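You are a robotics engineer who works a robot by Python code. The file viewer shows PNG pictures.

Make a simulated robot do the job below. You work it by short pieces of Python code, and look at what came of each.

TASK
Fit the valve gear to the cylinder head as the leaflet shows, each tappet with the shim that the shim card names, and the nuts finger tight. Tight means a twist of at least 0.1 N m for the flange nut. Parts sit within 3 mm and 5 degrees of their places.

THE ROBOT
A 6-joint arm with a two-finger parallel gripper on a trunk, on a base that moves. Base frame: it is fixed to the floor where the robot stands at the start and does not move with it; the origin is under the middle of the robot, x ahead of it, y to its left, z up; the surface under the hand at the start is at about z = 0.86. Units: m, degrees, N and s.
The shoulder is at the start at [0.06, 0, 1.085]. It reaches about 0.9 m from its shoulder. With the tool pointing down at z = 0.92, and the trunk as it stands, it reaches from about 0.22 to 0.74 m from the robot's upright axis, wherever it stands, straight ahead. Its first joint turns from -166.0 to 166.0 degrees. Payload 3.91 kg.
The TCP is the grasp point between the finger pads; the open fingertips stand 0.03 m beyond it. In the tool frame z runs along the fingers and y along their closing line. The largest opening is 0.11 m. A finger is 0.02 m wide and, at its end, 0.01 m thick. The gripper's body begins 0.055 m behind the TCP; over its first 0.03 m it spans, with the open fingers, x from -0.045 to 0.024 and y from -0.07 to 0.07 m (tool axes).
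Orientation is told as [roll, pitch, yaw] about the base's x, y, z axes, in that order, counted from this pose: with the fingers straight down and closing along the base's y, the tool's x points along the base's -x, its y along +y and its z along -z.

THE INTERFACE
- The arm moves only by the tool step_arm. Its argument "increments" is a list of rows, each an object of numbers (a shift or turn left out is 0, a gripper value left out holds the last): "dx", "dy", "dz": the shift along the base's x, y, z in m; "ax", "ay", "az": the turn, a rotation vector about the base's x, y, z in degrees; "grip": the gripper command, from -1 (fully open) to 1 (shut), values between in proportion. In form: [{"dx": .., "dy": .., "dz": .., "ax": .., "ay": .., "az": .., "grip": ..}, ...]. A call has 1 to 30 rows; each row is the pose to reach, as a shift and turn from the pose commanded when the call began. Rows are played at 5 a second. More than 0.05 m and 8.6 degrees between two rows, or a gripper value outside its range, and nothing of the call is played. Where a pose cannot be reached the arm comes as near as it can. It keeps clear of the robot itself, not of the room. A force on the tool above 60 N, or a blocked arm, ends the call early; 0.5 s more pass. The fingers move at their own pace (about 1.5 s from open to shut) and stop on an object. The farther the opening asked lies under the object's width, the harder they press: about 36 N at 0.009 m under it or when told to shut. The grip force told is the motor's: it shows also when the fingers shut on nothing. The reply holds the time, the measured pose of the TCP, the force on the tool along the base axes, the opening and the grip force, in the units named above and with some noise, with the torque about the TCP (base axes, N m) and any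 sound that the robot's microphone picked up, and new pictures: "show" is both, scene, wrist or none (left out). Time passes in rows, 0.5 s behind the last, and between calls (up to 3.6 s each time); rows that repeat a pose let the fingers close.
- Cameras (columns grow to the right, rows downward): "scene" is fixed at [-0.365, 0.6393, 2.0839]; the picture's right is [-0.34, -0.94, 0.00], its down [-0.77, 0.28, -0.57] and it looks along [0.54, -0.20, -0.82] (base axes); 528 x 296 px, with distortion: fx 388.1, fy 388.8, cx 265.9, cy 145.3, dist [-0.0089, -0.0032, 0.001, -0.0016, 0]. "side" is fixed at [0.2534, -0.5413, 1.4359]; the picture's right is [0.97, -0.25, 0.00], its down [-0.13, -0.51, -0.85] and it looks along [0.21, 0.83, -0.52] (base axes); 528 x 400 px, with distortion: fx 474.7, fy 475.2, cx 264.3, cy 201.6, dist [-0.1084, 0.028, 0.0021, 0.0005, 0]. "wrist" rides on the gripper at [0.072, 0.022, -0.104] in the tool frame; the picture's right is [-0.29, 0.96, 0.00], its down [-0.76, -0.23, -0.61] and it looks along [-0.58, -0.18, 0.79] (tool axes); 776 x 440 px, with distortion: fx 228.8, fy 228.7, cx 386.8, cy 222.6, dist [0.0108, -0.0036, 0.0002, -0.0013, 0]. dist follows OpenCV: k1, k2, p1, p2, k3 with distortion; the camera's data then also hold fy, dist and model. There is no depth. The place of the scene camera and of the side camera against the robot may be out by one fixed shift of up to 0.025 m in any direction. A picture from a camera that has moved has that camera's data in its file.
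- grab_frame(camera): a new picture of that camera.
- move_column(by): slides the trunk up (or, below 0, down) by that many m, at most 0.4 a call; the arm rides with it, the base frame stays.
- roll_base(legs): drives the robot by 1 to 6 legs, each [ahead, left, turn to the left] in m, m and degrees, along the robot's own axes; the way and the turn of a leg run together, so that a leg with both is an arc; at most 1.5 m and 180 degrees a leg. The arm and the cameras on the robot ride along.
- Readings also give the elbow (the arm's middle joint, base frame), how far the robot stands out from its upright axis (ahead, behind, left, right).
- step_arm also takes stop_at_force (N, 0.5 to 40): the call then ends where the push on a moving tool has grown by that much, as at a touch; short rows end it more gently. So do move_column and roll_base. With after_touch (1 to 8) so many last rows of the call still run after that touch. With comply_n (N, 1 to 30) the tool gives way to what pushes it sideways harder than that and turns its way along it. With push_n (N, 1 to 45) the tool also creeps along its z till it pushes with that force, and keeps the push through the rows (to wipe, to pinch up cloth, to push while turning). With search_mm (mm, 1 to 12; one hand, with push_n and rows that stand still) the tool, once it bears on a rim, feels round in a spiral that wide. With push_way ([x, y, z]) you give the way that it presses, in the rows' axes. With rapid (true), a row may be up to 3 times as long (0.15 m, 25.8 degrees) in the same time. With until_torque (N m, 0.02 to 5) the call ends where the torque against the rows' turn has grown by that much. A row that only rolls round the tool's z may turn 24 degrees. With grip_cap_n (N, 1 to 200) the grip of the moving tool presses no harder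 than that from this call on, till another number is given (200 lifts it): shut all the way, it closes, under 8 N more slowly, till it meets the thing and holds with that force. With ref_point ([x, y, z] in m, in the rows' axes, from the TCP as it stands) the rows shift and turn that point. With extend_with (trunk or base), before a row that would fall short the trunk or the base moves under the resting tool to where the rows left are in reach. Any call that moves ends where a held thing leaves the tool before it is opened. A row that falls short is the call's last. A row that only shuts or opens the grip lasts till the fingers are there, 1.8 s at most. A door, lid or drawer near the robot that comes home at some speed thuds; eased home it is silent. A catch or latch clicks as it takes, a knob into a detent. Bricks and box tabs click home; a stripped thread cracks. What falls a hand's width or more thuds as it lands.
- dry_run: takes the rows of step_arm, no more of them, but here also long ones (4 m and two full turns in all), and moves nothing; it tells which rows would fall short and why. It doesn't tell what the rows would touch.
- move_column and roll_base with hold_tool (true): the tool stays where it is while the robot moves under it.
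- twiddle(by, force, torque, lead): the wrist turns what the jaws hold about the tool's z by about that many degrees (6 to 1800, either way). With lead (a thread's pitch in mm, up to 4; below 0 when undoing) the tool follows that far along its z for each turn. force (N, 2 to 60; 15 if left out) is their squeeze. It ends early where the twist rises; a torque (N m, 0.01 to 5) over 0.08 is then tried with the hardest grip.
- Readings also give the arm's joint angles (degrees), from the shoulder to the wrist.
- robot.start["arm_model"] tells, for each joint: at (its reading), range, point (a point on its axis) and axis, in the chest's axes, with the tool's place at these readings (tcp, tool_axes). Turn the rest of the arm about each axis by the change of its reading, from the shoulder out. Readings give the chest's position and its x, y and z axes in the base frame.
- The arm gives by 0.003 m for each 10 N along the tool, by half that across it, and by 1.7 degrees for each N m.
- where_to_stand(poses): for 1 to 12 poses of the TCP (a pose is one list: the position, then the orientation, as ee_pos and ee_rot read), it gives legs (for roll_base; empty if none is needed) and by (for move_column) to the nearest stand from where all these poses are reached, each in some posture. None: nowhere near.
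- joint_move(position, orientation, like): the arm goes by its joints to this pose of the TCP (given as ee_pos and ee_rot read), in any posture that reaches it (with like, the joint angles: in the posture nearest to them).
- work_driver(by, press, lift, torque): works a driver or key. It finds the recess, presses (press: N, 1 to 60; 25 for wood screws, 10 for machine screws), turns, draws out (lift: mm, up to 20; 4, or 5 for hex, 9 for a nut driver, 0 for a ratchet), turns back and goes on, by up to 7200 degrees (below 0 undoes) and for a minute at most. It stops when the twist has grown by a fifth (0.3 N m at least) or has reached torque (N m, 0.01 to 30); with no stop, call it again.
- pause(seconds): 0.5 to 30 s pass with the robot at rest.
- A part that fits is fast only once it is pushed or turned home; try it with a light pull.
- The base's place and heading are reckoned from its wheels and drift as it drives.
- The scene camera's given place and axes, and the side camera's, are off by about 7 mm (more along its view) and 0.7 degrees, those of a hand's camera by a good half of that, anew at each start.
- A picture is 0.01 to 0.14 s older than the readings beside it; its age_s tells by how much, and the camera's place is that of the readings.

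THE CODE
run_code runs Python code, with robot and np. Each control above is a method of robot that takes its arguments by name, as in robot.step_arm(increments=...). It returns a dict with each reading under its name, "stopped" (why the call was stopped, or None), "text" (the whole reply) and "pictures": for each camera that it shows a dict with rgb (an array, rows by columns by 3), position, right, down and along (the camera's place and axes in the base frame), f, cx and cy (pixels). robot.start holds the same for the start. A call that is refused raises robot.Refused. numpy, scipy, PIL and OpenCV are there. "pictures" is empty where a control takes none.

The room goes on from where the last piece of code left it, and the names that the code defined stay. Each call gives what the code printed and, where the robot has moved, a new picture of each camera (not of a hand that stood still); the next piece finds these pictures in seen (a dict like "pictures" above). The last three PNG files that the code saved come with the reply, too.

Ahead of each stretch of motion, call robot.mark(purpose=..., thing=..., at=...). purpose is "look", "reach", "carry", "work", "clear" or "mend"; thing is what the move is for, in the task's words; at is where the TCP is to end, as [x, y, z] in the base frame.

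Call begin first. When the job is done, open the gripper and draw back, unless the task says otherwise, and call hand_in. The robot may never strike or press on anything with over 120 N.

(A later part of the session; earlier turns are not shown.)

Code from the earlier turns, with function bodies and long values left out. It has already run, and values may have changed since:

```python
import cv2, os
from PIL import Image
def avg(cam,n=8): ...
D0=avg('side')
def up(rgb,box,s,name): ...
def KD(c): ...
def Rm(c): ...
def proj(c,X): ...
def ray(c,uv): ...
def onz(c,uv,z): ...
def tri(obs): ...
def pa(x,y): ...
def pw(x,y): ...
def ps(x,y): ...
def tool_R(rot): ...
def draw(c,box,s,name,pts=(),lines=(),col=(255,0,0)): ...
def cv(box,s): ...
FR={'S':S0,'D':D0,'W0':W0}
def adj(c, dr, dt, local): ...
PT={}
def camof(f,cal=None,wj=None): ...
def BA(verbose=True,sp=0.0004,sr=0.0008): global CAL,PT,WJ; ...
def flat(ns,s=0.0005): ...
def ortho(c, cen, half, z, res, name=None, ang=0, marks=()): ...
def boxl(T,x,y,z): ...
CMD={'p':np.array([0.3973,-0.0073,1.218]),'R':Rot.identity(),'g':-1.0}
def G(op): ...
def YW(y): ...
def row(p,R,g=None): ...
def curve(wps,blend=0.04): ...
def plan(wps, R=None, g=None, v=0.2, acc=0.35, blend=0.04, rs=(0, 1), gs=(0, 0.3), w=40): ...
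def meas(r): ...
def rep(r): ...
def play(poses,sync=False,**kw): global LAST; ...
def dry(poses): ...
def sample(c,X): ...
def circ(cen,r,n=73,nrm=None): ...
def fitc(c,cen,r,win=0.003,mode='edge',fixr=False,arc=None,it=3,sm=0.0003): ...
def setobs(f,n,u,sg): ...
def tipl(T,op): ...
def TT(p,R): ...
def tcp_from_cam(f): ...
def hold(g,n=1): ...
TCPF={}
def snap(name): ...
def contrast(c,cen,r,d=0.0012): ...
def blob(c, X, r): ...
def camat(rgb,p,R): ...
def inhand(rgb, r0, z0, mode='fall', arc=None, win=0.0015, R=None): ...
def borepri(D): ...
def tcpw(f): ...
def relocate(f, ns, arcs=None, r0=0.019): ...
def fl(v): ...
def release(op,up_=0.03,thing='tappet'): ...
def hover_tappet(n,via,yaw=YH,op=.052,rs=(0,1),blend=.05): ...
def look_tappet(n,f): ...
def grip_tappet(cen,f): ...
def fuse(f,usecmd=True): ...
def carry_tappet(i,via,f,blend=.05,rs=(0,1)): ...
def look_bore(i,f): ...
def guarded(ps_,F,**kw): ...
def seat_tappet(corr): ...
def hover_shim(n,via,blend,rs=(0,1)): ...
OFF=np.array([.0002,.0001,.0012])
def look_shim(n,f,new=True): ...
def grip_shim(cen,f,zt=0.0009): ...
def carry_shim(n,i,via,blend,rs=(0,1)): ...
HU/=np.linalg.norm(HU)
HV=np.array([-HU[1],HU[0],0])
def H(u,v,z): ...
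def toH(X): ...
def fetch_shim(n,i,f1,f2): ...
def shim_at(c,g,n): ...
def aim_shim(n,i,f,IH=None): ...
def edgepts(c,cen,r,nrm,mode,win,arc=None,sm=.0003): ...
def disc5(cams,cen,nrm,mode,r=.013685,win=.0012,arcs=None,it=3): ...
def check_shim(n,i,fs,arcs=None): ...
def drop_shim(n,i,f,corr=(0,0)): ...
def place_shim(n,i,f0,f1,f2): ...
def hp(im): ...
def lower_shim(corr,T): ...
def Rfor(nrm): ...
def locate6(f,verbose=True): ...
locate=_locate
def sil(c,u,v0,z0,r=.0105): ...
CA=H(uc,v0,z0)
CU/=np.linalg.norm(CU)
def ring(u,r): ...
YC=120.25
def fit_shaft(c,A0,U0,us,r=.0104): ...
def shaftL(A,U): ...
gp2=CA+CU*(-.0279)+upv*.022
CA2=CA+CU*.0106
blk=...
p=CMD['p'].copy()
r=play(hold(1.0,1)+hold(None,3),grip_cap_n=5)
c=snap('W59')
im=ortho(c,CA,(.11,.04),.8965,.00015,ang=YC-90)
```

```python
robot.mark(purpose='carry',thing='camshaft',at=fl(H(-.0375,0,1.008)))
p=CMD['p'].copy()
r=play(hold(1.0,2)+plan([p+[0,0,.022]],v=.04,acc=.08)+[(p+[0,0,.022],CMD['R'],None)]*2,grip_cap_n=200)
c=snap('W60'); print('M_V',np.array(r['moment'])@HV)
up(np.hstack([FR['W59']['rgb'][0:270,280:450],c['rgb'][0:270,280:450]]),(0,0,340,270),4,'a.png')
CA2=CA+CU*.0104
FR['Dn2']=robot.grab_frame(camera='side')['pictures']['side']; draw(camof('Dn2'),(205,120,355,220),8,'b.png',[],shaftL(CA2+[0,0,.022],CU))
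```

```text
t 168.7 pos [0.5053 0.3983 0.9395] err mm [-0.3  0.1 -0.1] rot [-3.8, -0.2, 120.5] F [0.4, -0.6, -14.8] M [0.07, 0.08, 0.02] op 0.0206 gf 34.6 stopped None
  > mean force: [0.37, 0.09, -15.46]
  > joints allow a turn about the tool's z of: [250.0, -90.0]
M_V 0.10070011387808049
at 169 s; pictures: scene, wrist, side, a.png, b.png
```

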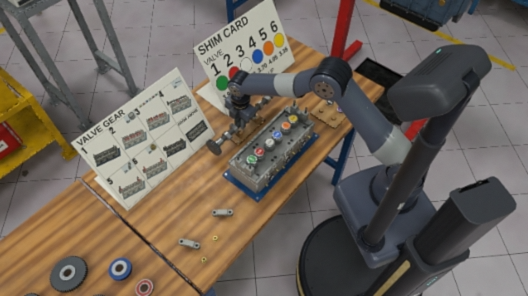

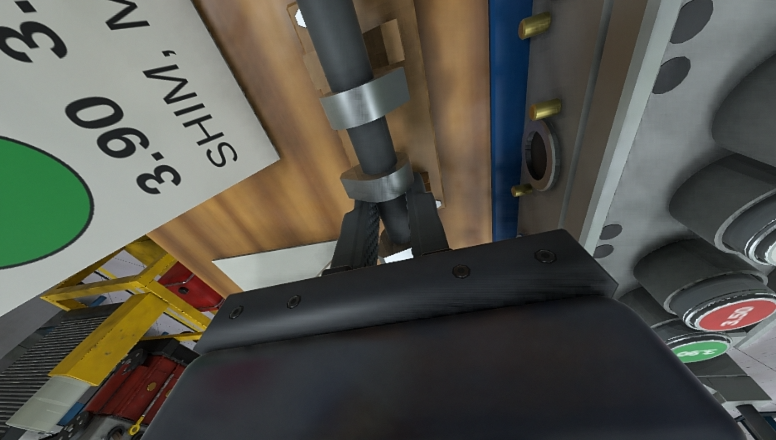

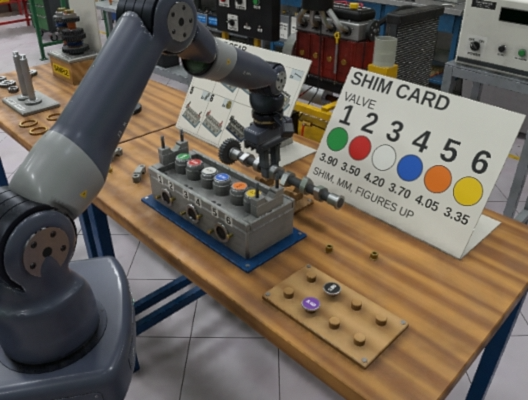

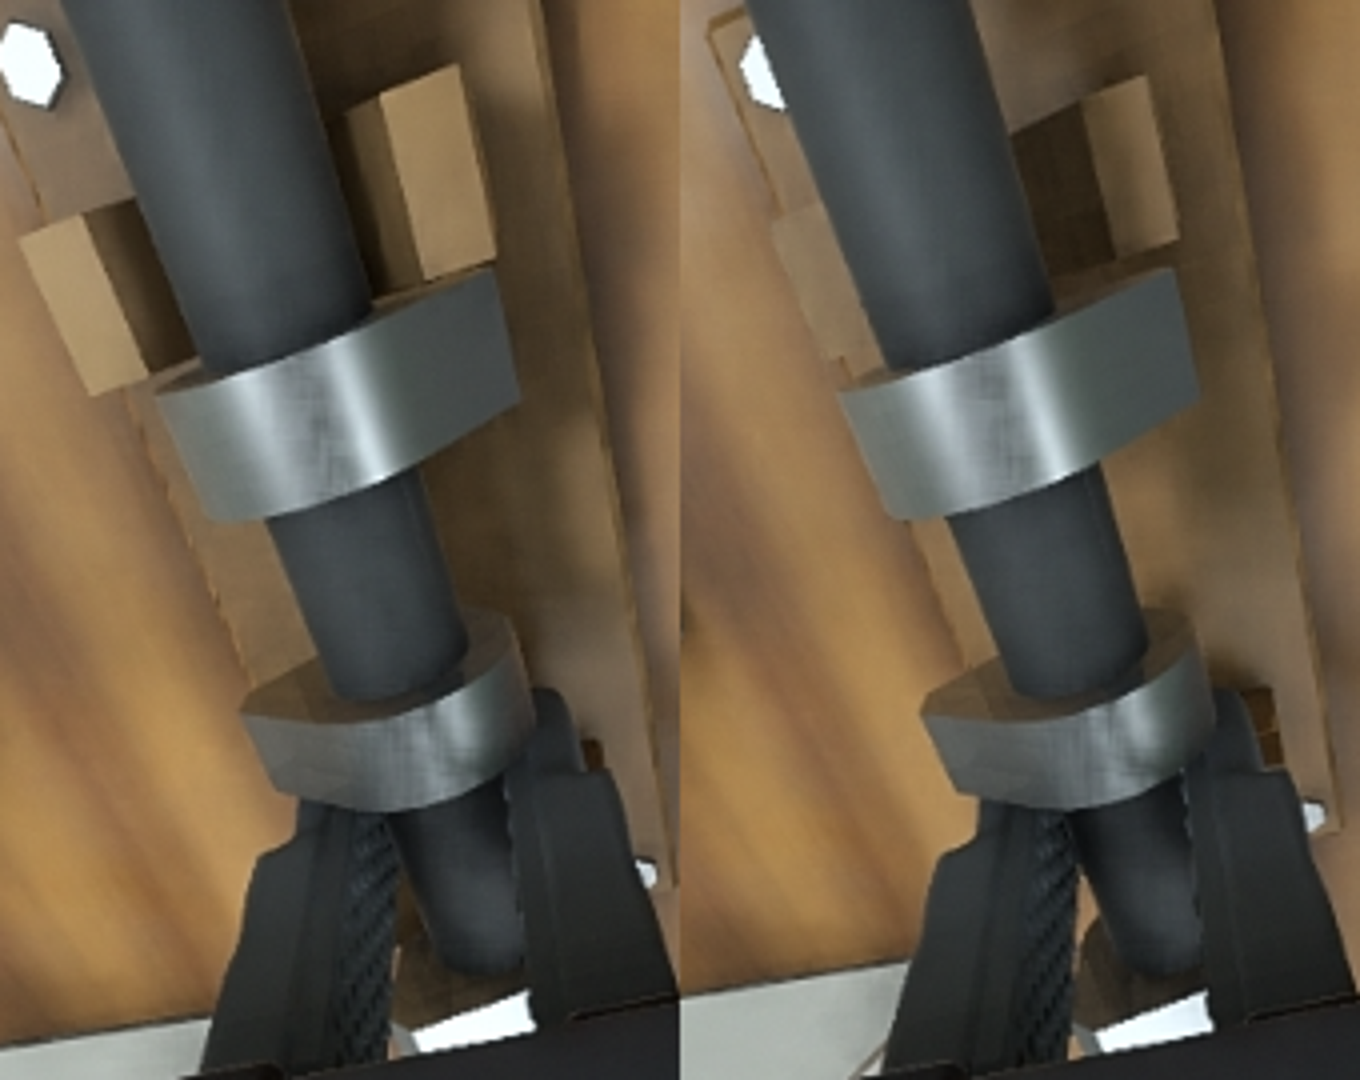

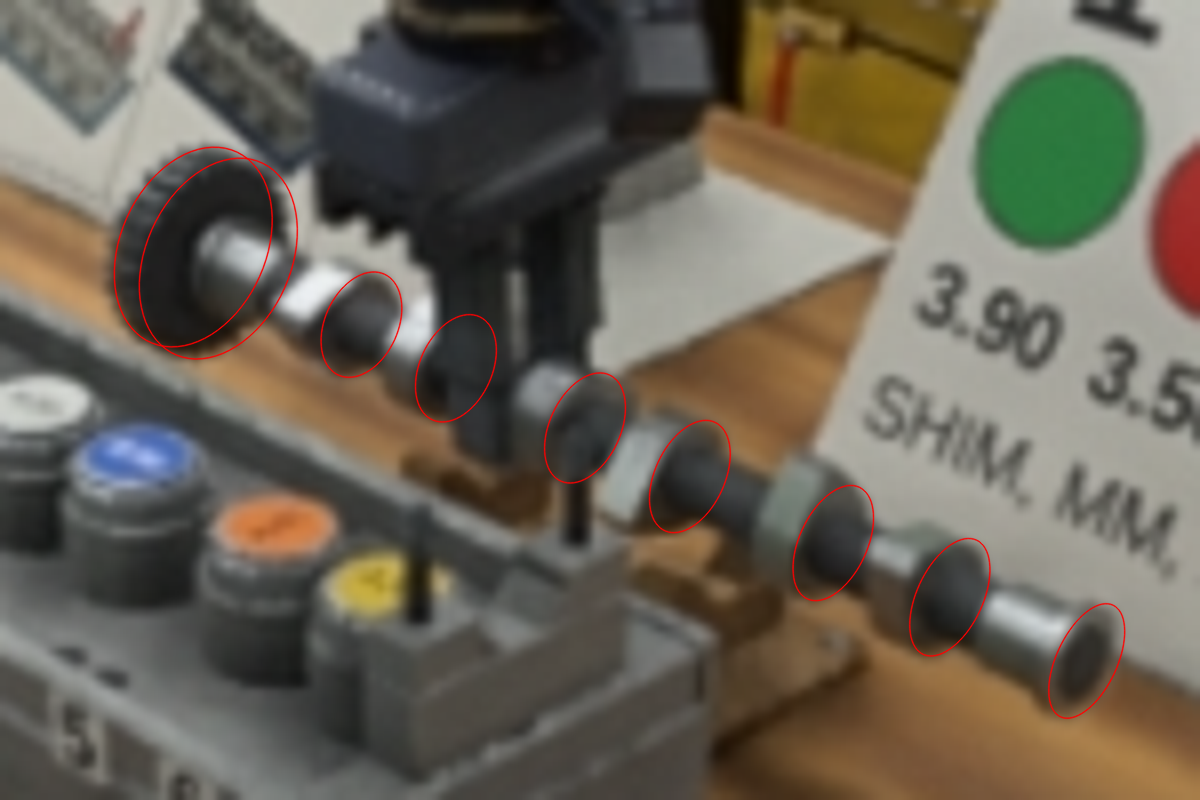

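```python
p=CMD['p'].copy(); hv=H(-.0375,0,.986+.022+.020)-np.array([0,0,.0005])
YC=120.15
ps_=plan([np.r_[p[:2],1.092],np.r_[hv[:2],1.092],hv],YW(YC),v=.12,acc=.15,blend=[.05,.03],rs=(.1,.7)); print(len(ps_))
r=play(ps_); print('M_V',np.array(r['moment'])@HV)
snap('W61'); c,T=locate('W61'); print(toH(T))
A=T+HU*.0375-[0,0,.022]
L=[circ(A+HU*(u+s_*.007),.0168,nrm=HU) for u in(-.0737,-.0205,.0205) for s_ in(-1,1)]
draw(c,(270,0,490,270),4,'a.png',[],L)
FR['Dn2']=robot.grab_frame(camera='side')['pictures']['side']; draw(camof('Dn2'),(140,100,310,240),7,'b.png',[],shaftL(A,HU))
FR['Sn']=robot.grab_frame(camera='scene')['pictures']['scene']; draw(camof('Sn'),(210,85,330,205),9,'c.png',[],shaftL(A,HU))
```

```text
19
t 172.9 pos [0.3486 0.3531 1.0281] err mm [-0.1 -0.5  0.6] rot [0.1, -0.2, 120.1] F [-0.1, 0.4, -14.2] M [0.11, 0.08, 0.0] op 0.0206 gf 34.3 stopped None
  > joints allow a turn about the tool's z of: [240.0, -100.0]
M_V 0.13529518400809665
dots 5 tcp-cmd [-0.33 -0.15  0.19] rot [-0.01  0.04 -0.09] rms 0.05199099872913315
[-0.0375 -0.0004  1.0277]
at 173 s; pictures: scene, wrist, side, a.png, b.png, c.png
```

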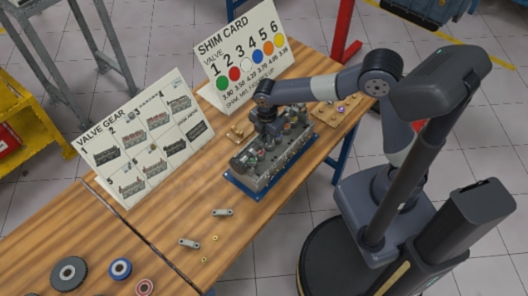

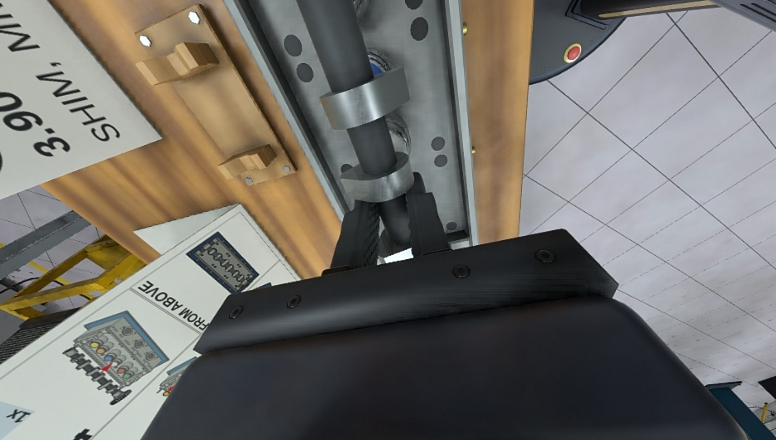

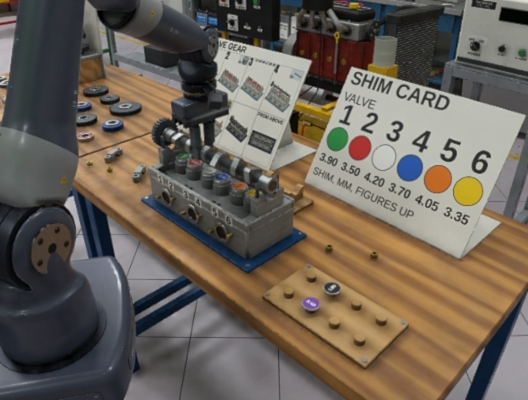

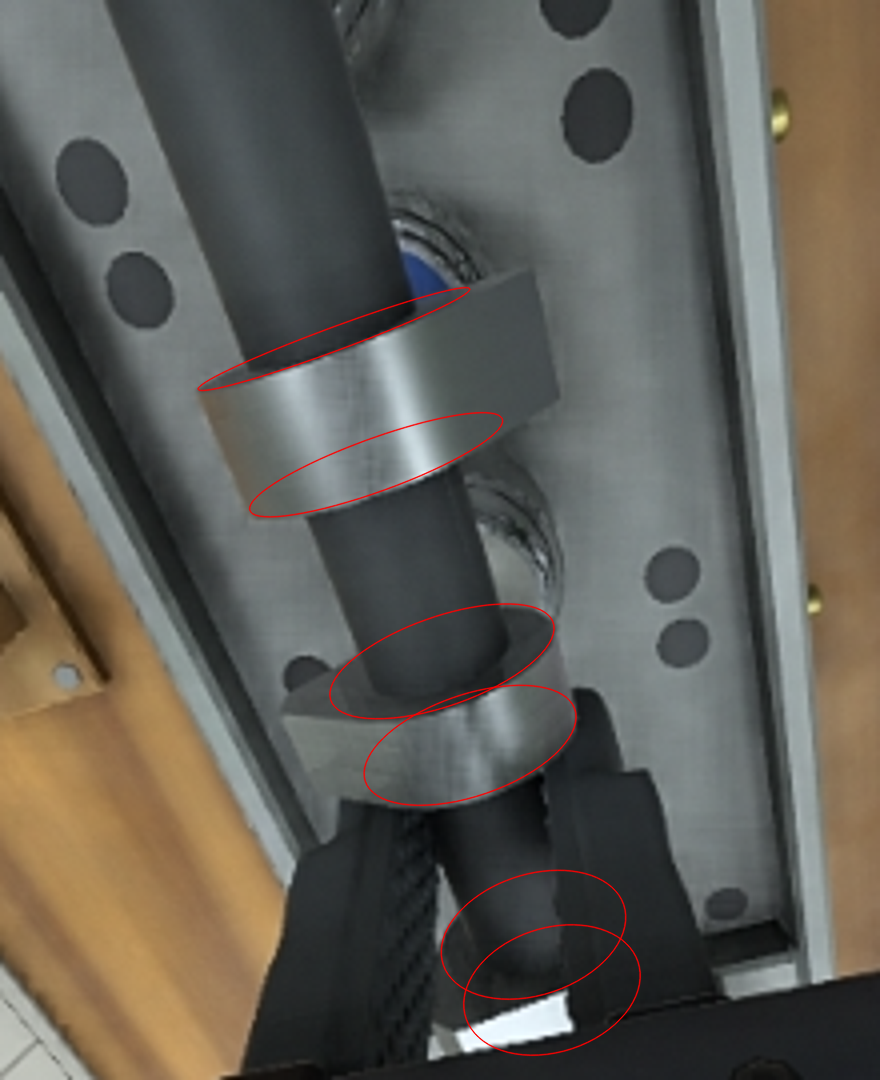

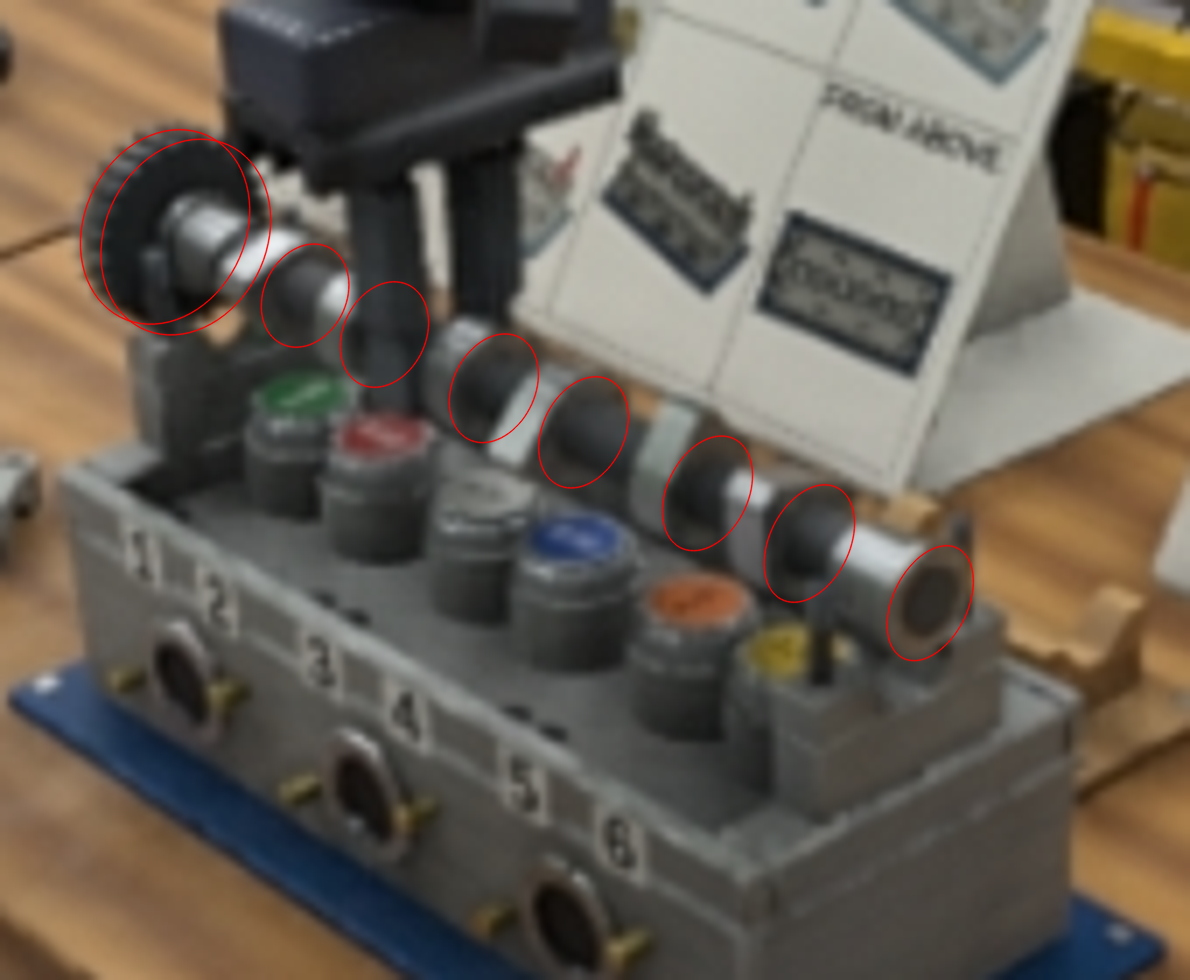

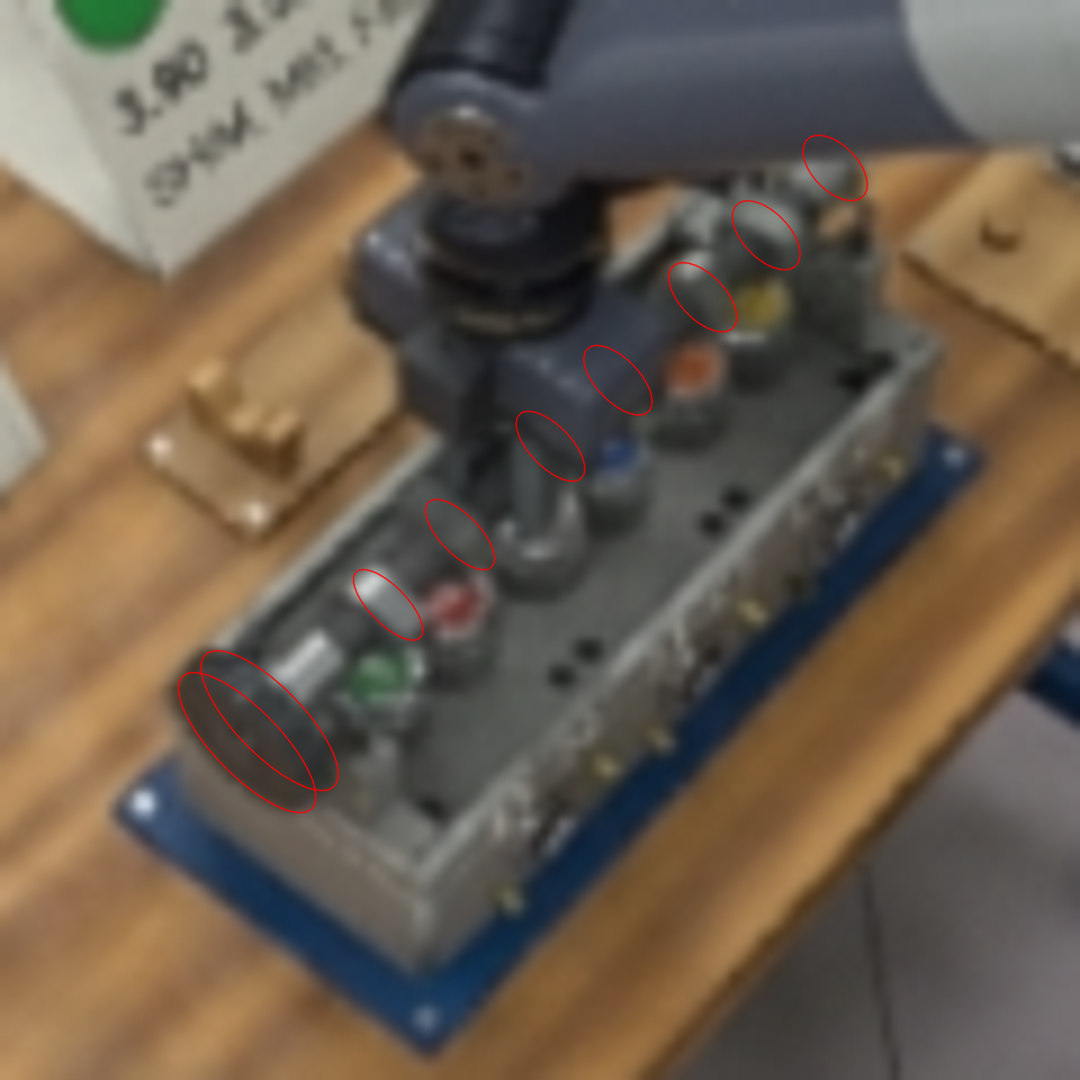

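```python
p=CMD['p']+HV*.0003
ps_=plan([np.r_[p[:2],1.012]],v=.025,acc=.1)+[(np.r_[p[:2],z],CMD['R'],None) for z in np.arange(1.0105,1.0015,-.0015)]
r=guarded(ps_,13)
snap('W62'); c,T=locate('W62'); print(toH(T))
A=H(0,0,.986)
FR['Dn2']=robot.grab_frame(camera='side')['pictures']['side']; draw(camof('Dn2'),(140,100,310,240),7,'b.png',[],shaftL(A,HU))
draw(c,(270,0,490,270),4,'a.png',[],[circ(A+HU*(u+s_*.007),.0168,nrm=HU) for u in(-.0737,-.0205,.0205) for s_ in(-1,1)])
```

```text
t 175.4 pos [0.3489 0.354  1.0069] err mm [-0.1  0.2  3.9] rot [0.1, 0.3, 120.2] F [-1.5, -1.2, -4.9] M [-0.14, -0.05, 0.05] op 0.0206 gf 34.5 stopped None
  > joints allow a turn about the tool's z of: [240.0, -100.0]
dots 5 tcp-cmd [-0.5   0.3   3.62] rot [ 0.04  0.03 -0.08] rms 0.0625947341107852
[-0.038   0.      1.0066]
at 175 s; pictures: scene, wrist, side, b.png, a.png
```

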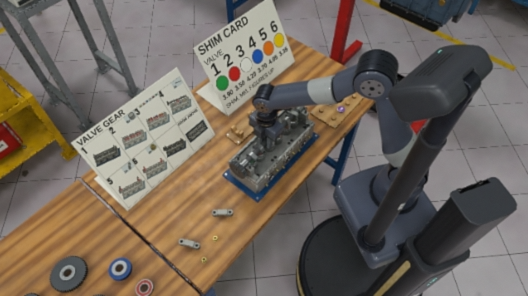

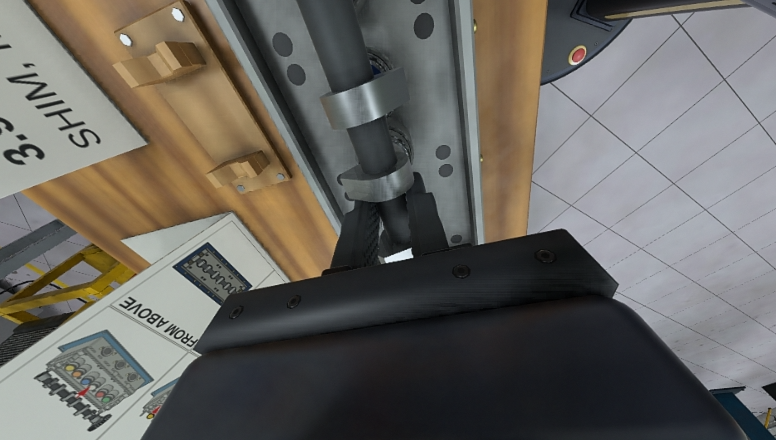

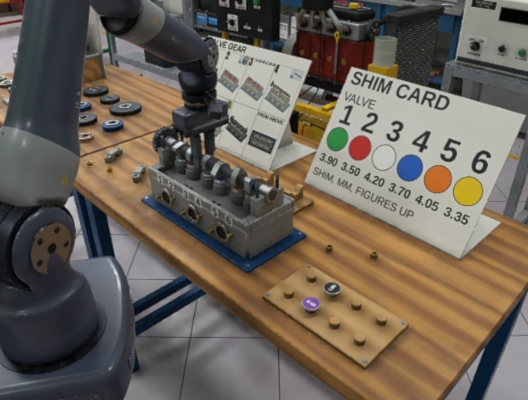

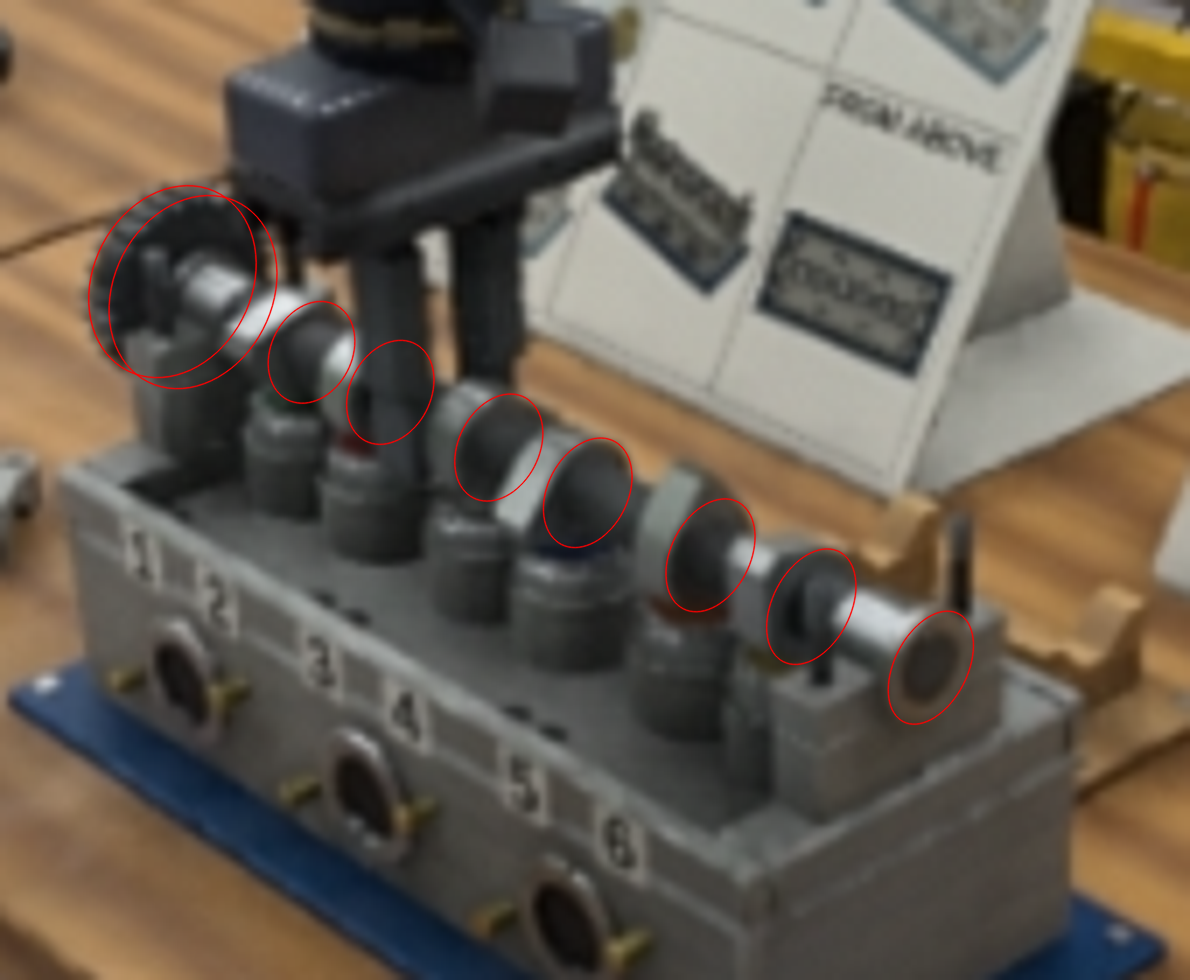

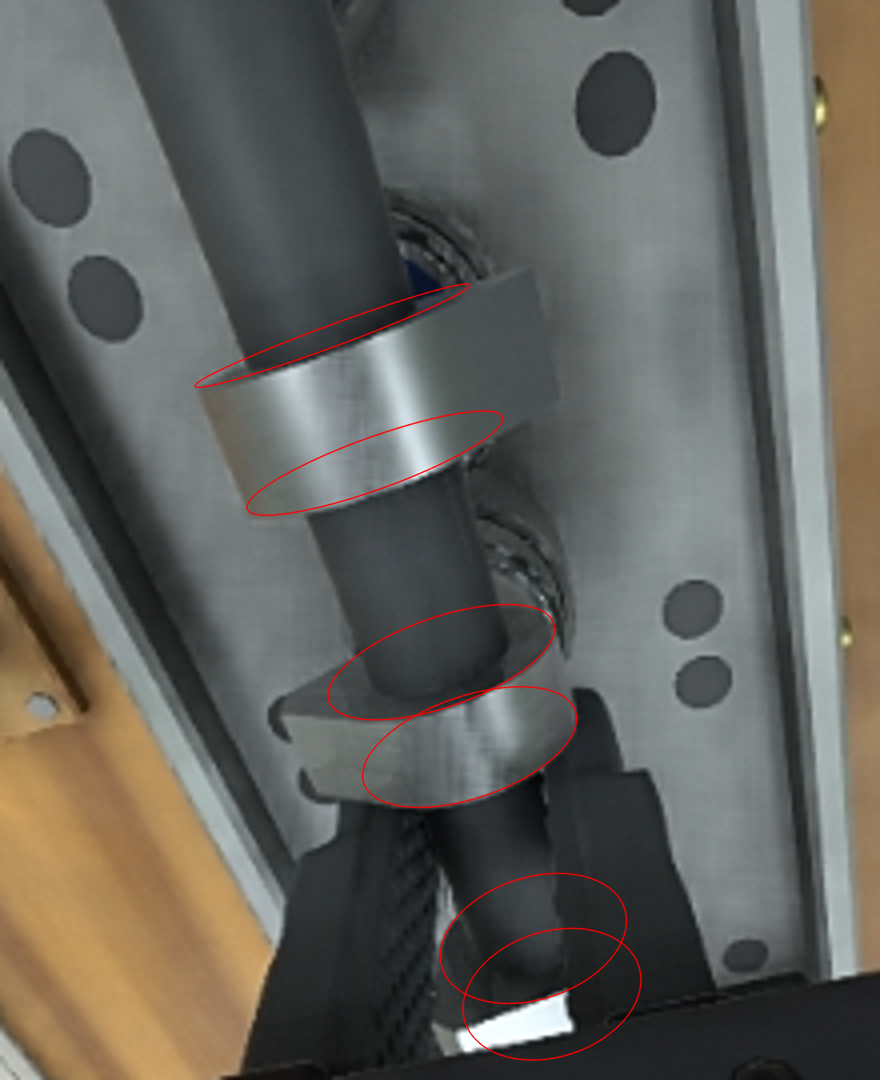

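```python
sS=cv((160,50),5); cS=camof('S')
for nm,a,b in (('capA',(271,812),(350,809)),('capB',(107,957),(184,977))):
    P1,P2=onz(cS,sS(*a),.868),onz(cS,sS(*b),.868); PT[nm]=(P1+P2)/2; print(nm,PT[nm],np.linalg.norm(P1-P2),np.degrees(np.arctan2(*(P1-P2)[[1,0]])))
PT['nutC']=onz(cS,sS(275,940),.868); PT['nutD']=onz(cS,sS(219,1047),.868); print(PT['nutC'],PT['nutD'])
p=CMD['p']-[0,0,.0016]
robot.mark(purpose='clear',thing='camshaft',at=fl(p+[0,0,.06]))
r=play([(p,CMD['R'],None),(p,CMD['R'],G(.024)),(p+[0,0,.003],CMD['R'],G(.034))])
snap('W63'); c,T=locate('W63')
draw(c,(270,0,490,270),4,'b.png',[],[circ(H(0,0,.9846)+HU*(u+s_*.007),.0168,nrm=HU) for u in(-.0737,-.0205,.0205) for s_ in(-1,1)])
t=PT['capB']; YB=143.5
robot.mark(purpose='reach',thing='bearing cap',at=fl([t[0],t[1],.895]))
ps_=plan([np.r_[p[:2],1.09],np.r_[t[:2],1.09],np.r_[t[:2],.945]-OFF],YW(YB),G(.09),v=.22,blend=[.03,.12],rs=(.2,.85),gs=(.2,.6)); dry(ps_)
r=play(ps_); c=snap('W64'); up(c['rgb'],(230,0,600,270),4,'a.png')
```

```text
capA [0.2067 0.5642 0.868 ] 0.05319367350394746 72.38671298552036
capB [0.138  0.6948 0.868 ] 0.05260005996934043 55.35223757702822
[0.127  0.6117 0.868 ] [0.0714 0.6639 0.868 ]
t 176.6 pos [0.3489 0.3536 1.0061] err mm [-0.1 -0.2  1.7] rot [0.1, -0.1, 120.2] F [0.4, -0.1, -0.5] M [0.03, 0.01, -0.02] op 0.034 gf 0.1 stopped None
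  > joints allow a turn about the tool's z of: [240.0, -100.0]
dots 5 tcp-cmd [-0.03  0.44  0.32] rot [ 0.01  0.02 -0.06] rms 0.04718898333008881
would fall short: row 13, 14, 15 (row 13: joint 3 at its end (1 is at the shoulder); short by 0.011 m and 1.0 degrees; the last pose is in reach with the trunk moved by 0.05 m; with extend_with the robot looks for a place from which the rows are in reach)
t 179.7 pos [0.1511 0.673  1.0535] err mm [ 13.3 -21.7 109.7] rot [0.0, 0.0, 141.8] F [0.2, 0.6, 0.6] M [0.01, 0.01, -0.02] op 0.0897 gf 0.0 stopped None
  > out of reach, approached as far as the arm can: row 13 (row 13: joint 3 at its end (1 is at the shoulder); short by 0.016 m and 1.0 degrees)
  > joints allow a turn about the tool's z of: [230.0, -110.0]
at 180 s; pictures: scene, wrist, side, b.png, a.png
```

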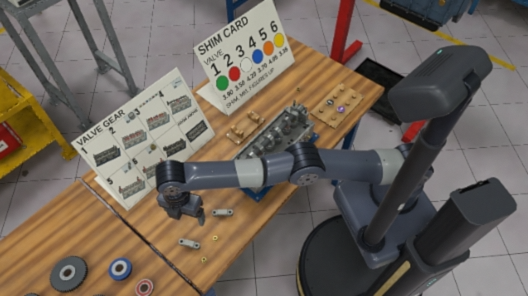

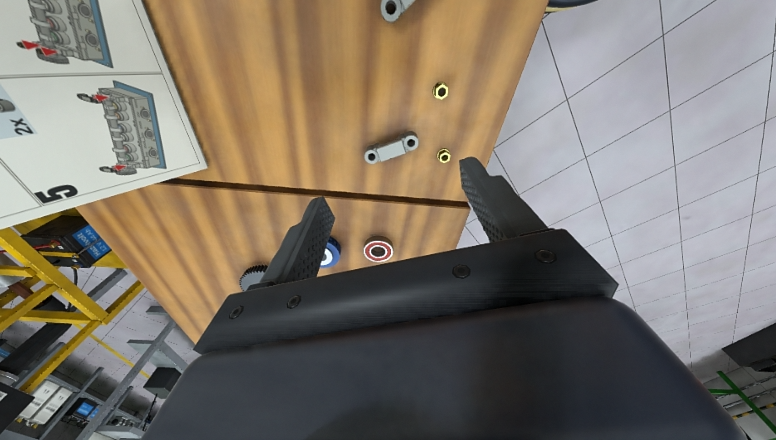

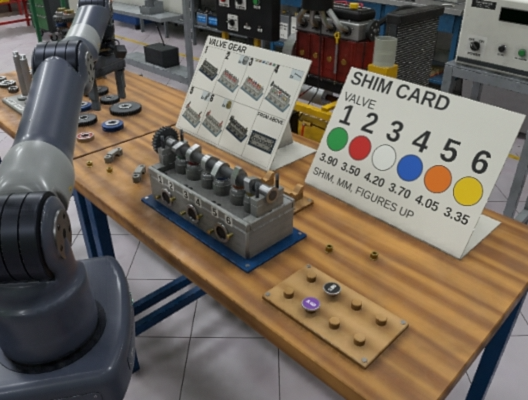

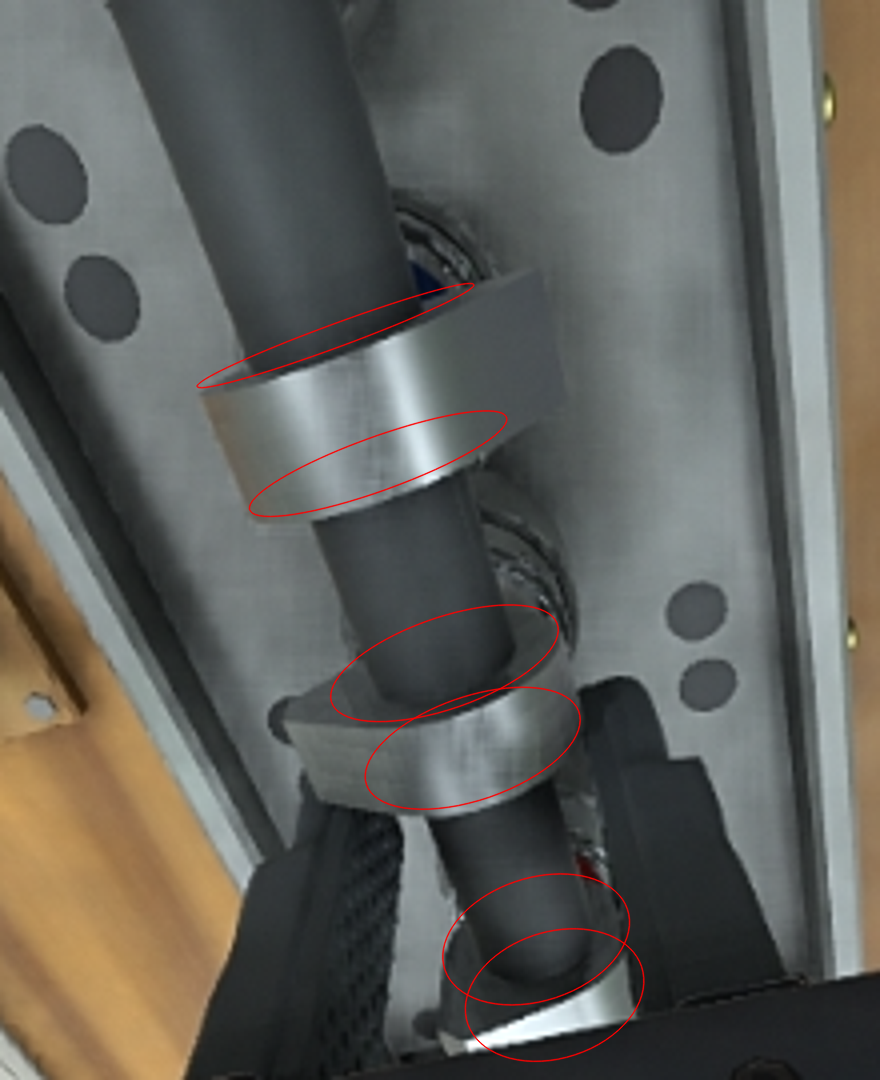

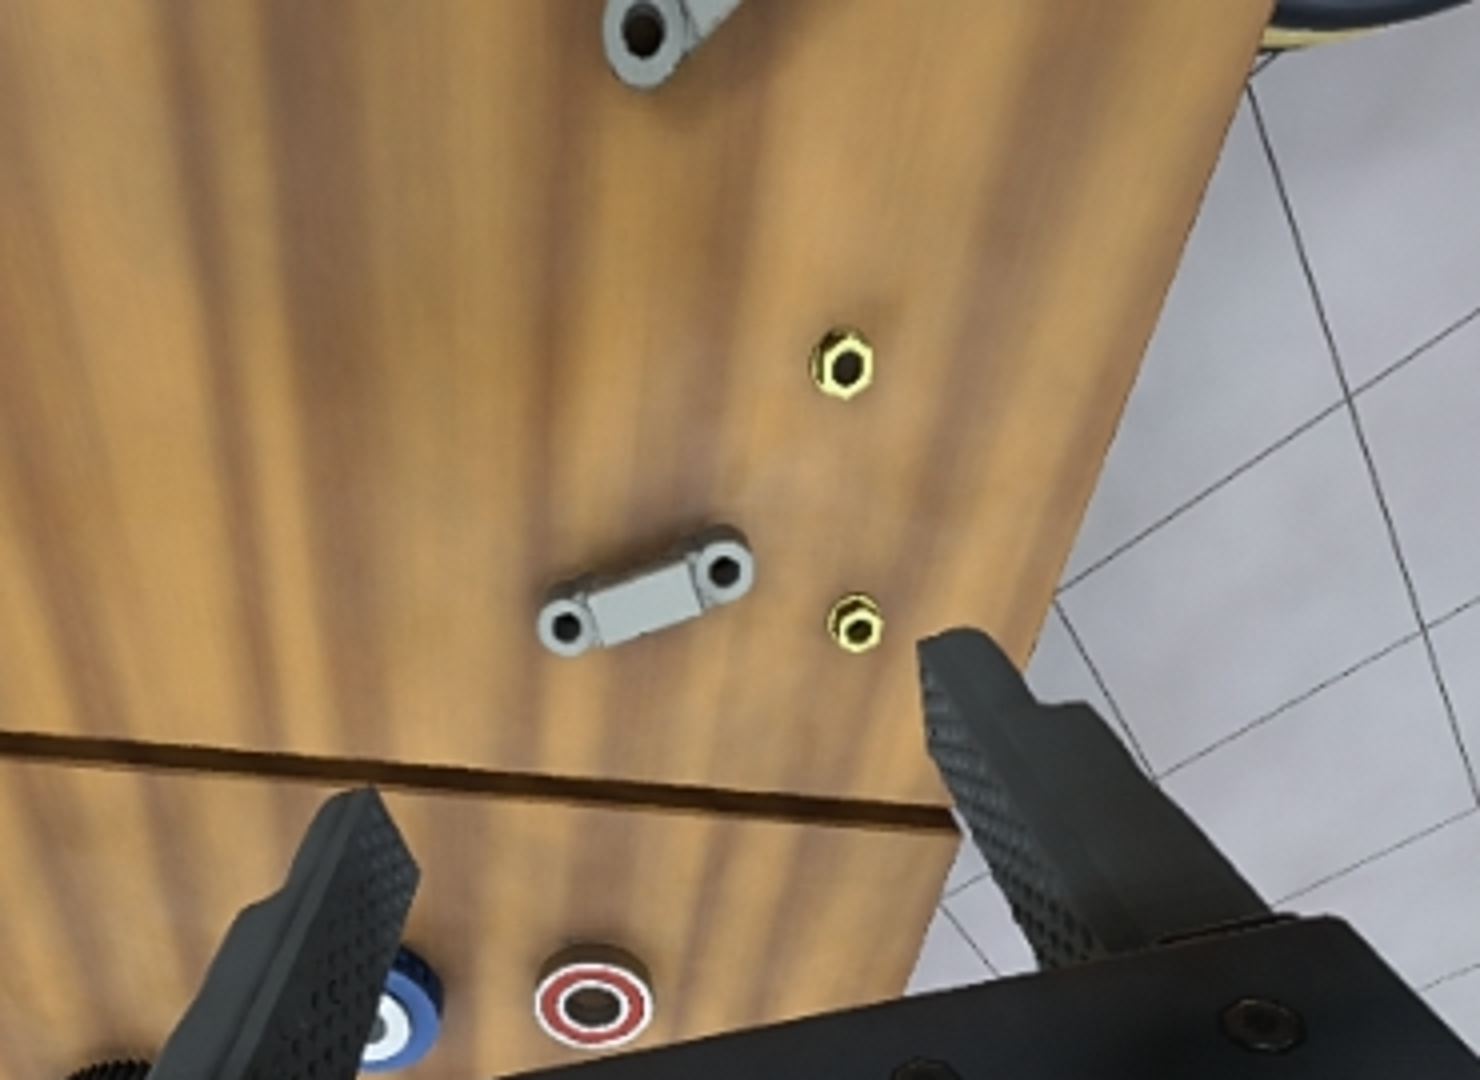

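```python
print(robot.dry_run(increments=[dict(dx=0.)])['text'])
print(LAST['joint angles'],LAST['chest position'],LAST['trunk travel left (down, up)'])
print([ (q[0].round(4),q[1].as_euler('xyz',degrees=True)[2].round(2)) for q in ps_[10:15]],len(ps_))
fuse('W64',usecmd=False); print(TCPF['W64'][0],TCPF['W64'][1].as_euler('xyz',degrees=True))
c=camof('W64'); q=cv((230,0),4); sS=cv((160,50),5); dD=cv((60,20),3)
for nm,a,b in (('B far',q(566,626),sS(107,957)),('B near',q(724,570),sS(184,977)),('A far',q(643,33),sS(271,812)),('nutC',q(847,367),sS(275,940)),('nutD',q(858,629),sS(219,1047))):
    print(nm,*tri([(c,a),(camof('S'),b)]))
up(D0['rgb'],(75,135,160,205),14,'a.png'); up(c['rgb'],(355,120,465,175),12,'b.png')
Image.fromarray(c['rgb'][60:215,0:190]).resize((190*6,155*6),Image.BICUBIC).rotate(-90,expand=True).save('c.png')
```

```text
every row is in reach
[-82.3, 74.6, 0.0, 1.8, 0.1, 103.6, -59.5] [-0.0006, 0.0024, 1.0845] [-0.525, 0.065]
[(array([0.1813, 0.6248, 1.0864]), np.float64(137.48)), (array([0.1609, 0.6578, 1.0709]), np.float64(140.1)), (array([0.146 , 0.6817, 1.0403]), np.float64(142.72)), (array([0.1392, 0.6927, 1.0012]), np.float64(143.5)), (array([0.1379, 0.6948, 0.9693]), np.float64(143.5))] 17
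[0.1504 0.673  1.0531] [  0.0545   0.0327 141.7894]
B far [0.1505 0.7153 0.8728] [array([-0.6,  0.4]), array([0.3, 0.1])]
B near [0.1206 0.6722 0.8735] [array([-0.5,  0.5]), array([ 0.3, -0. ])]
A far [0.2103 0.5893 0.8774] [array([-0.3,  0.8]), array([ 0.2, -0.1])]
nutC [0.1264 0.6108 0.8693] [array([-0.6,  0.8]), array([ 0.3, -0.1])]
nutD [0.0715 0.6631 0.8674] [array([-0.5,  0.4]), array([ 0.3, -0. ])]
at 180 s; pictures: scene, wrist, side, a.png, b.png, c.png
```

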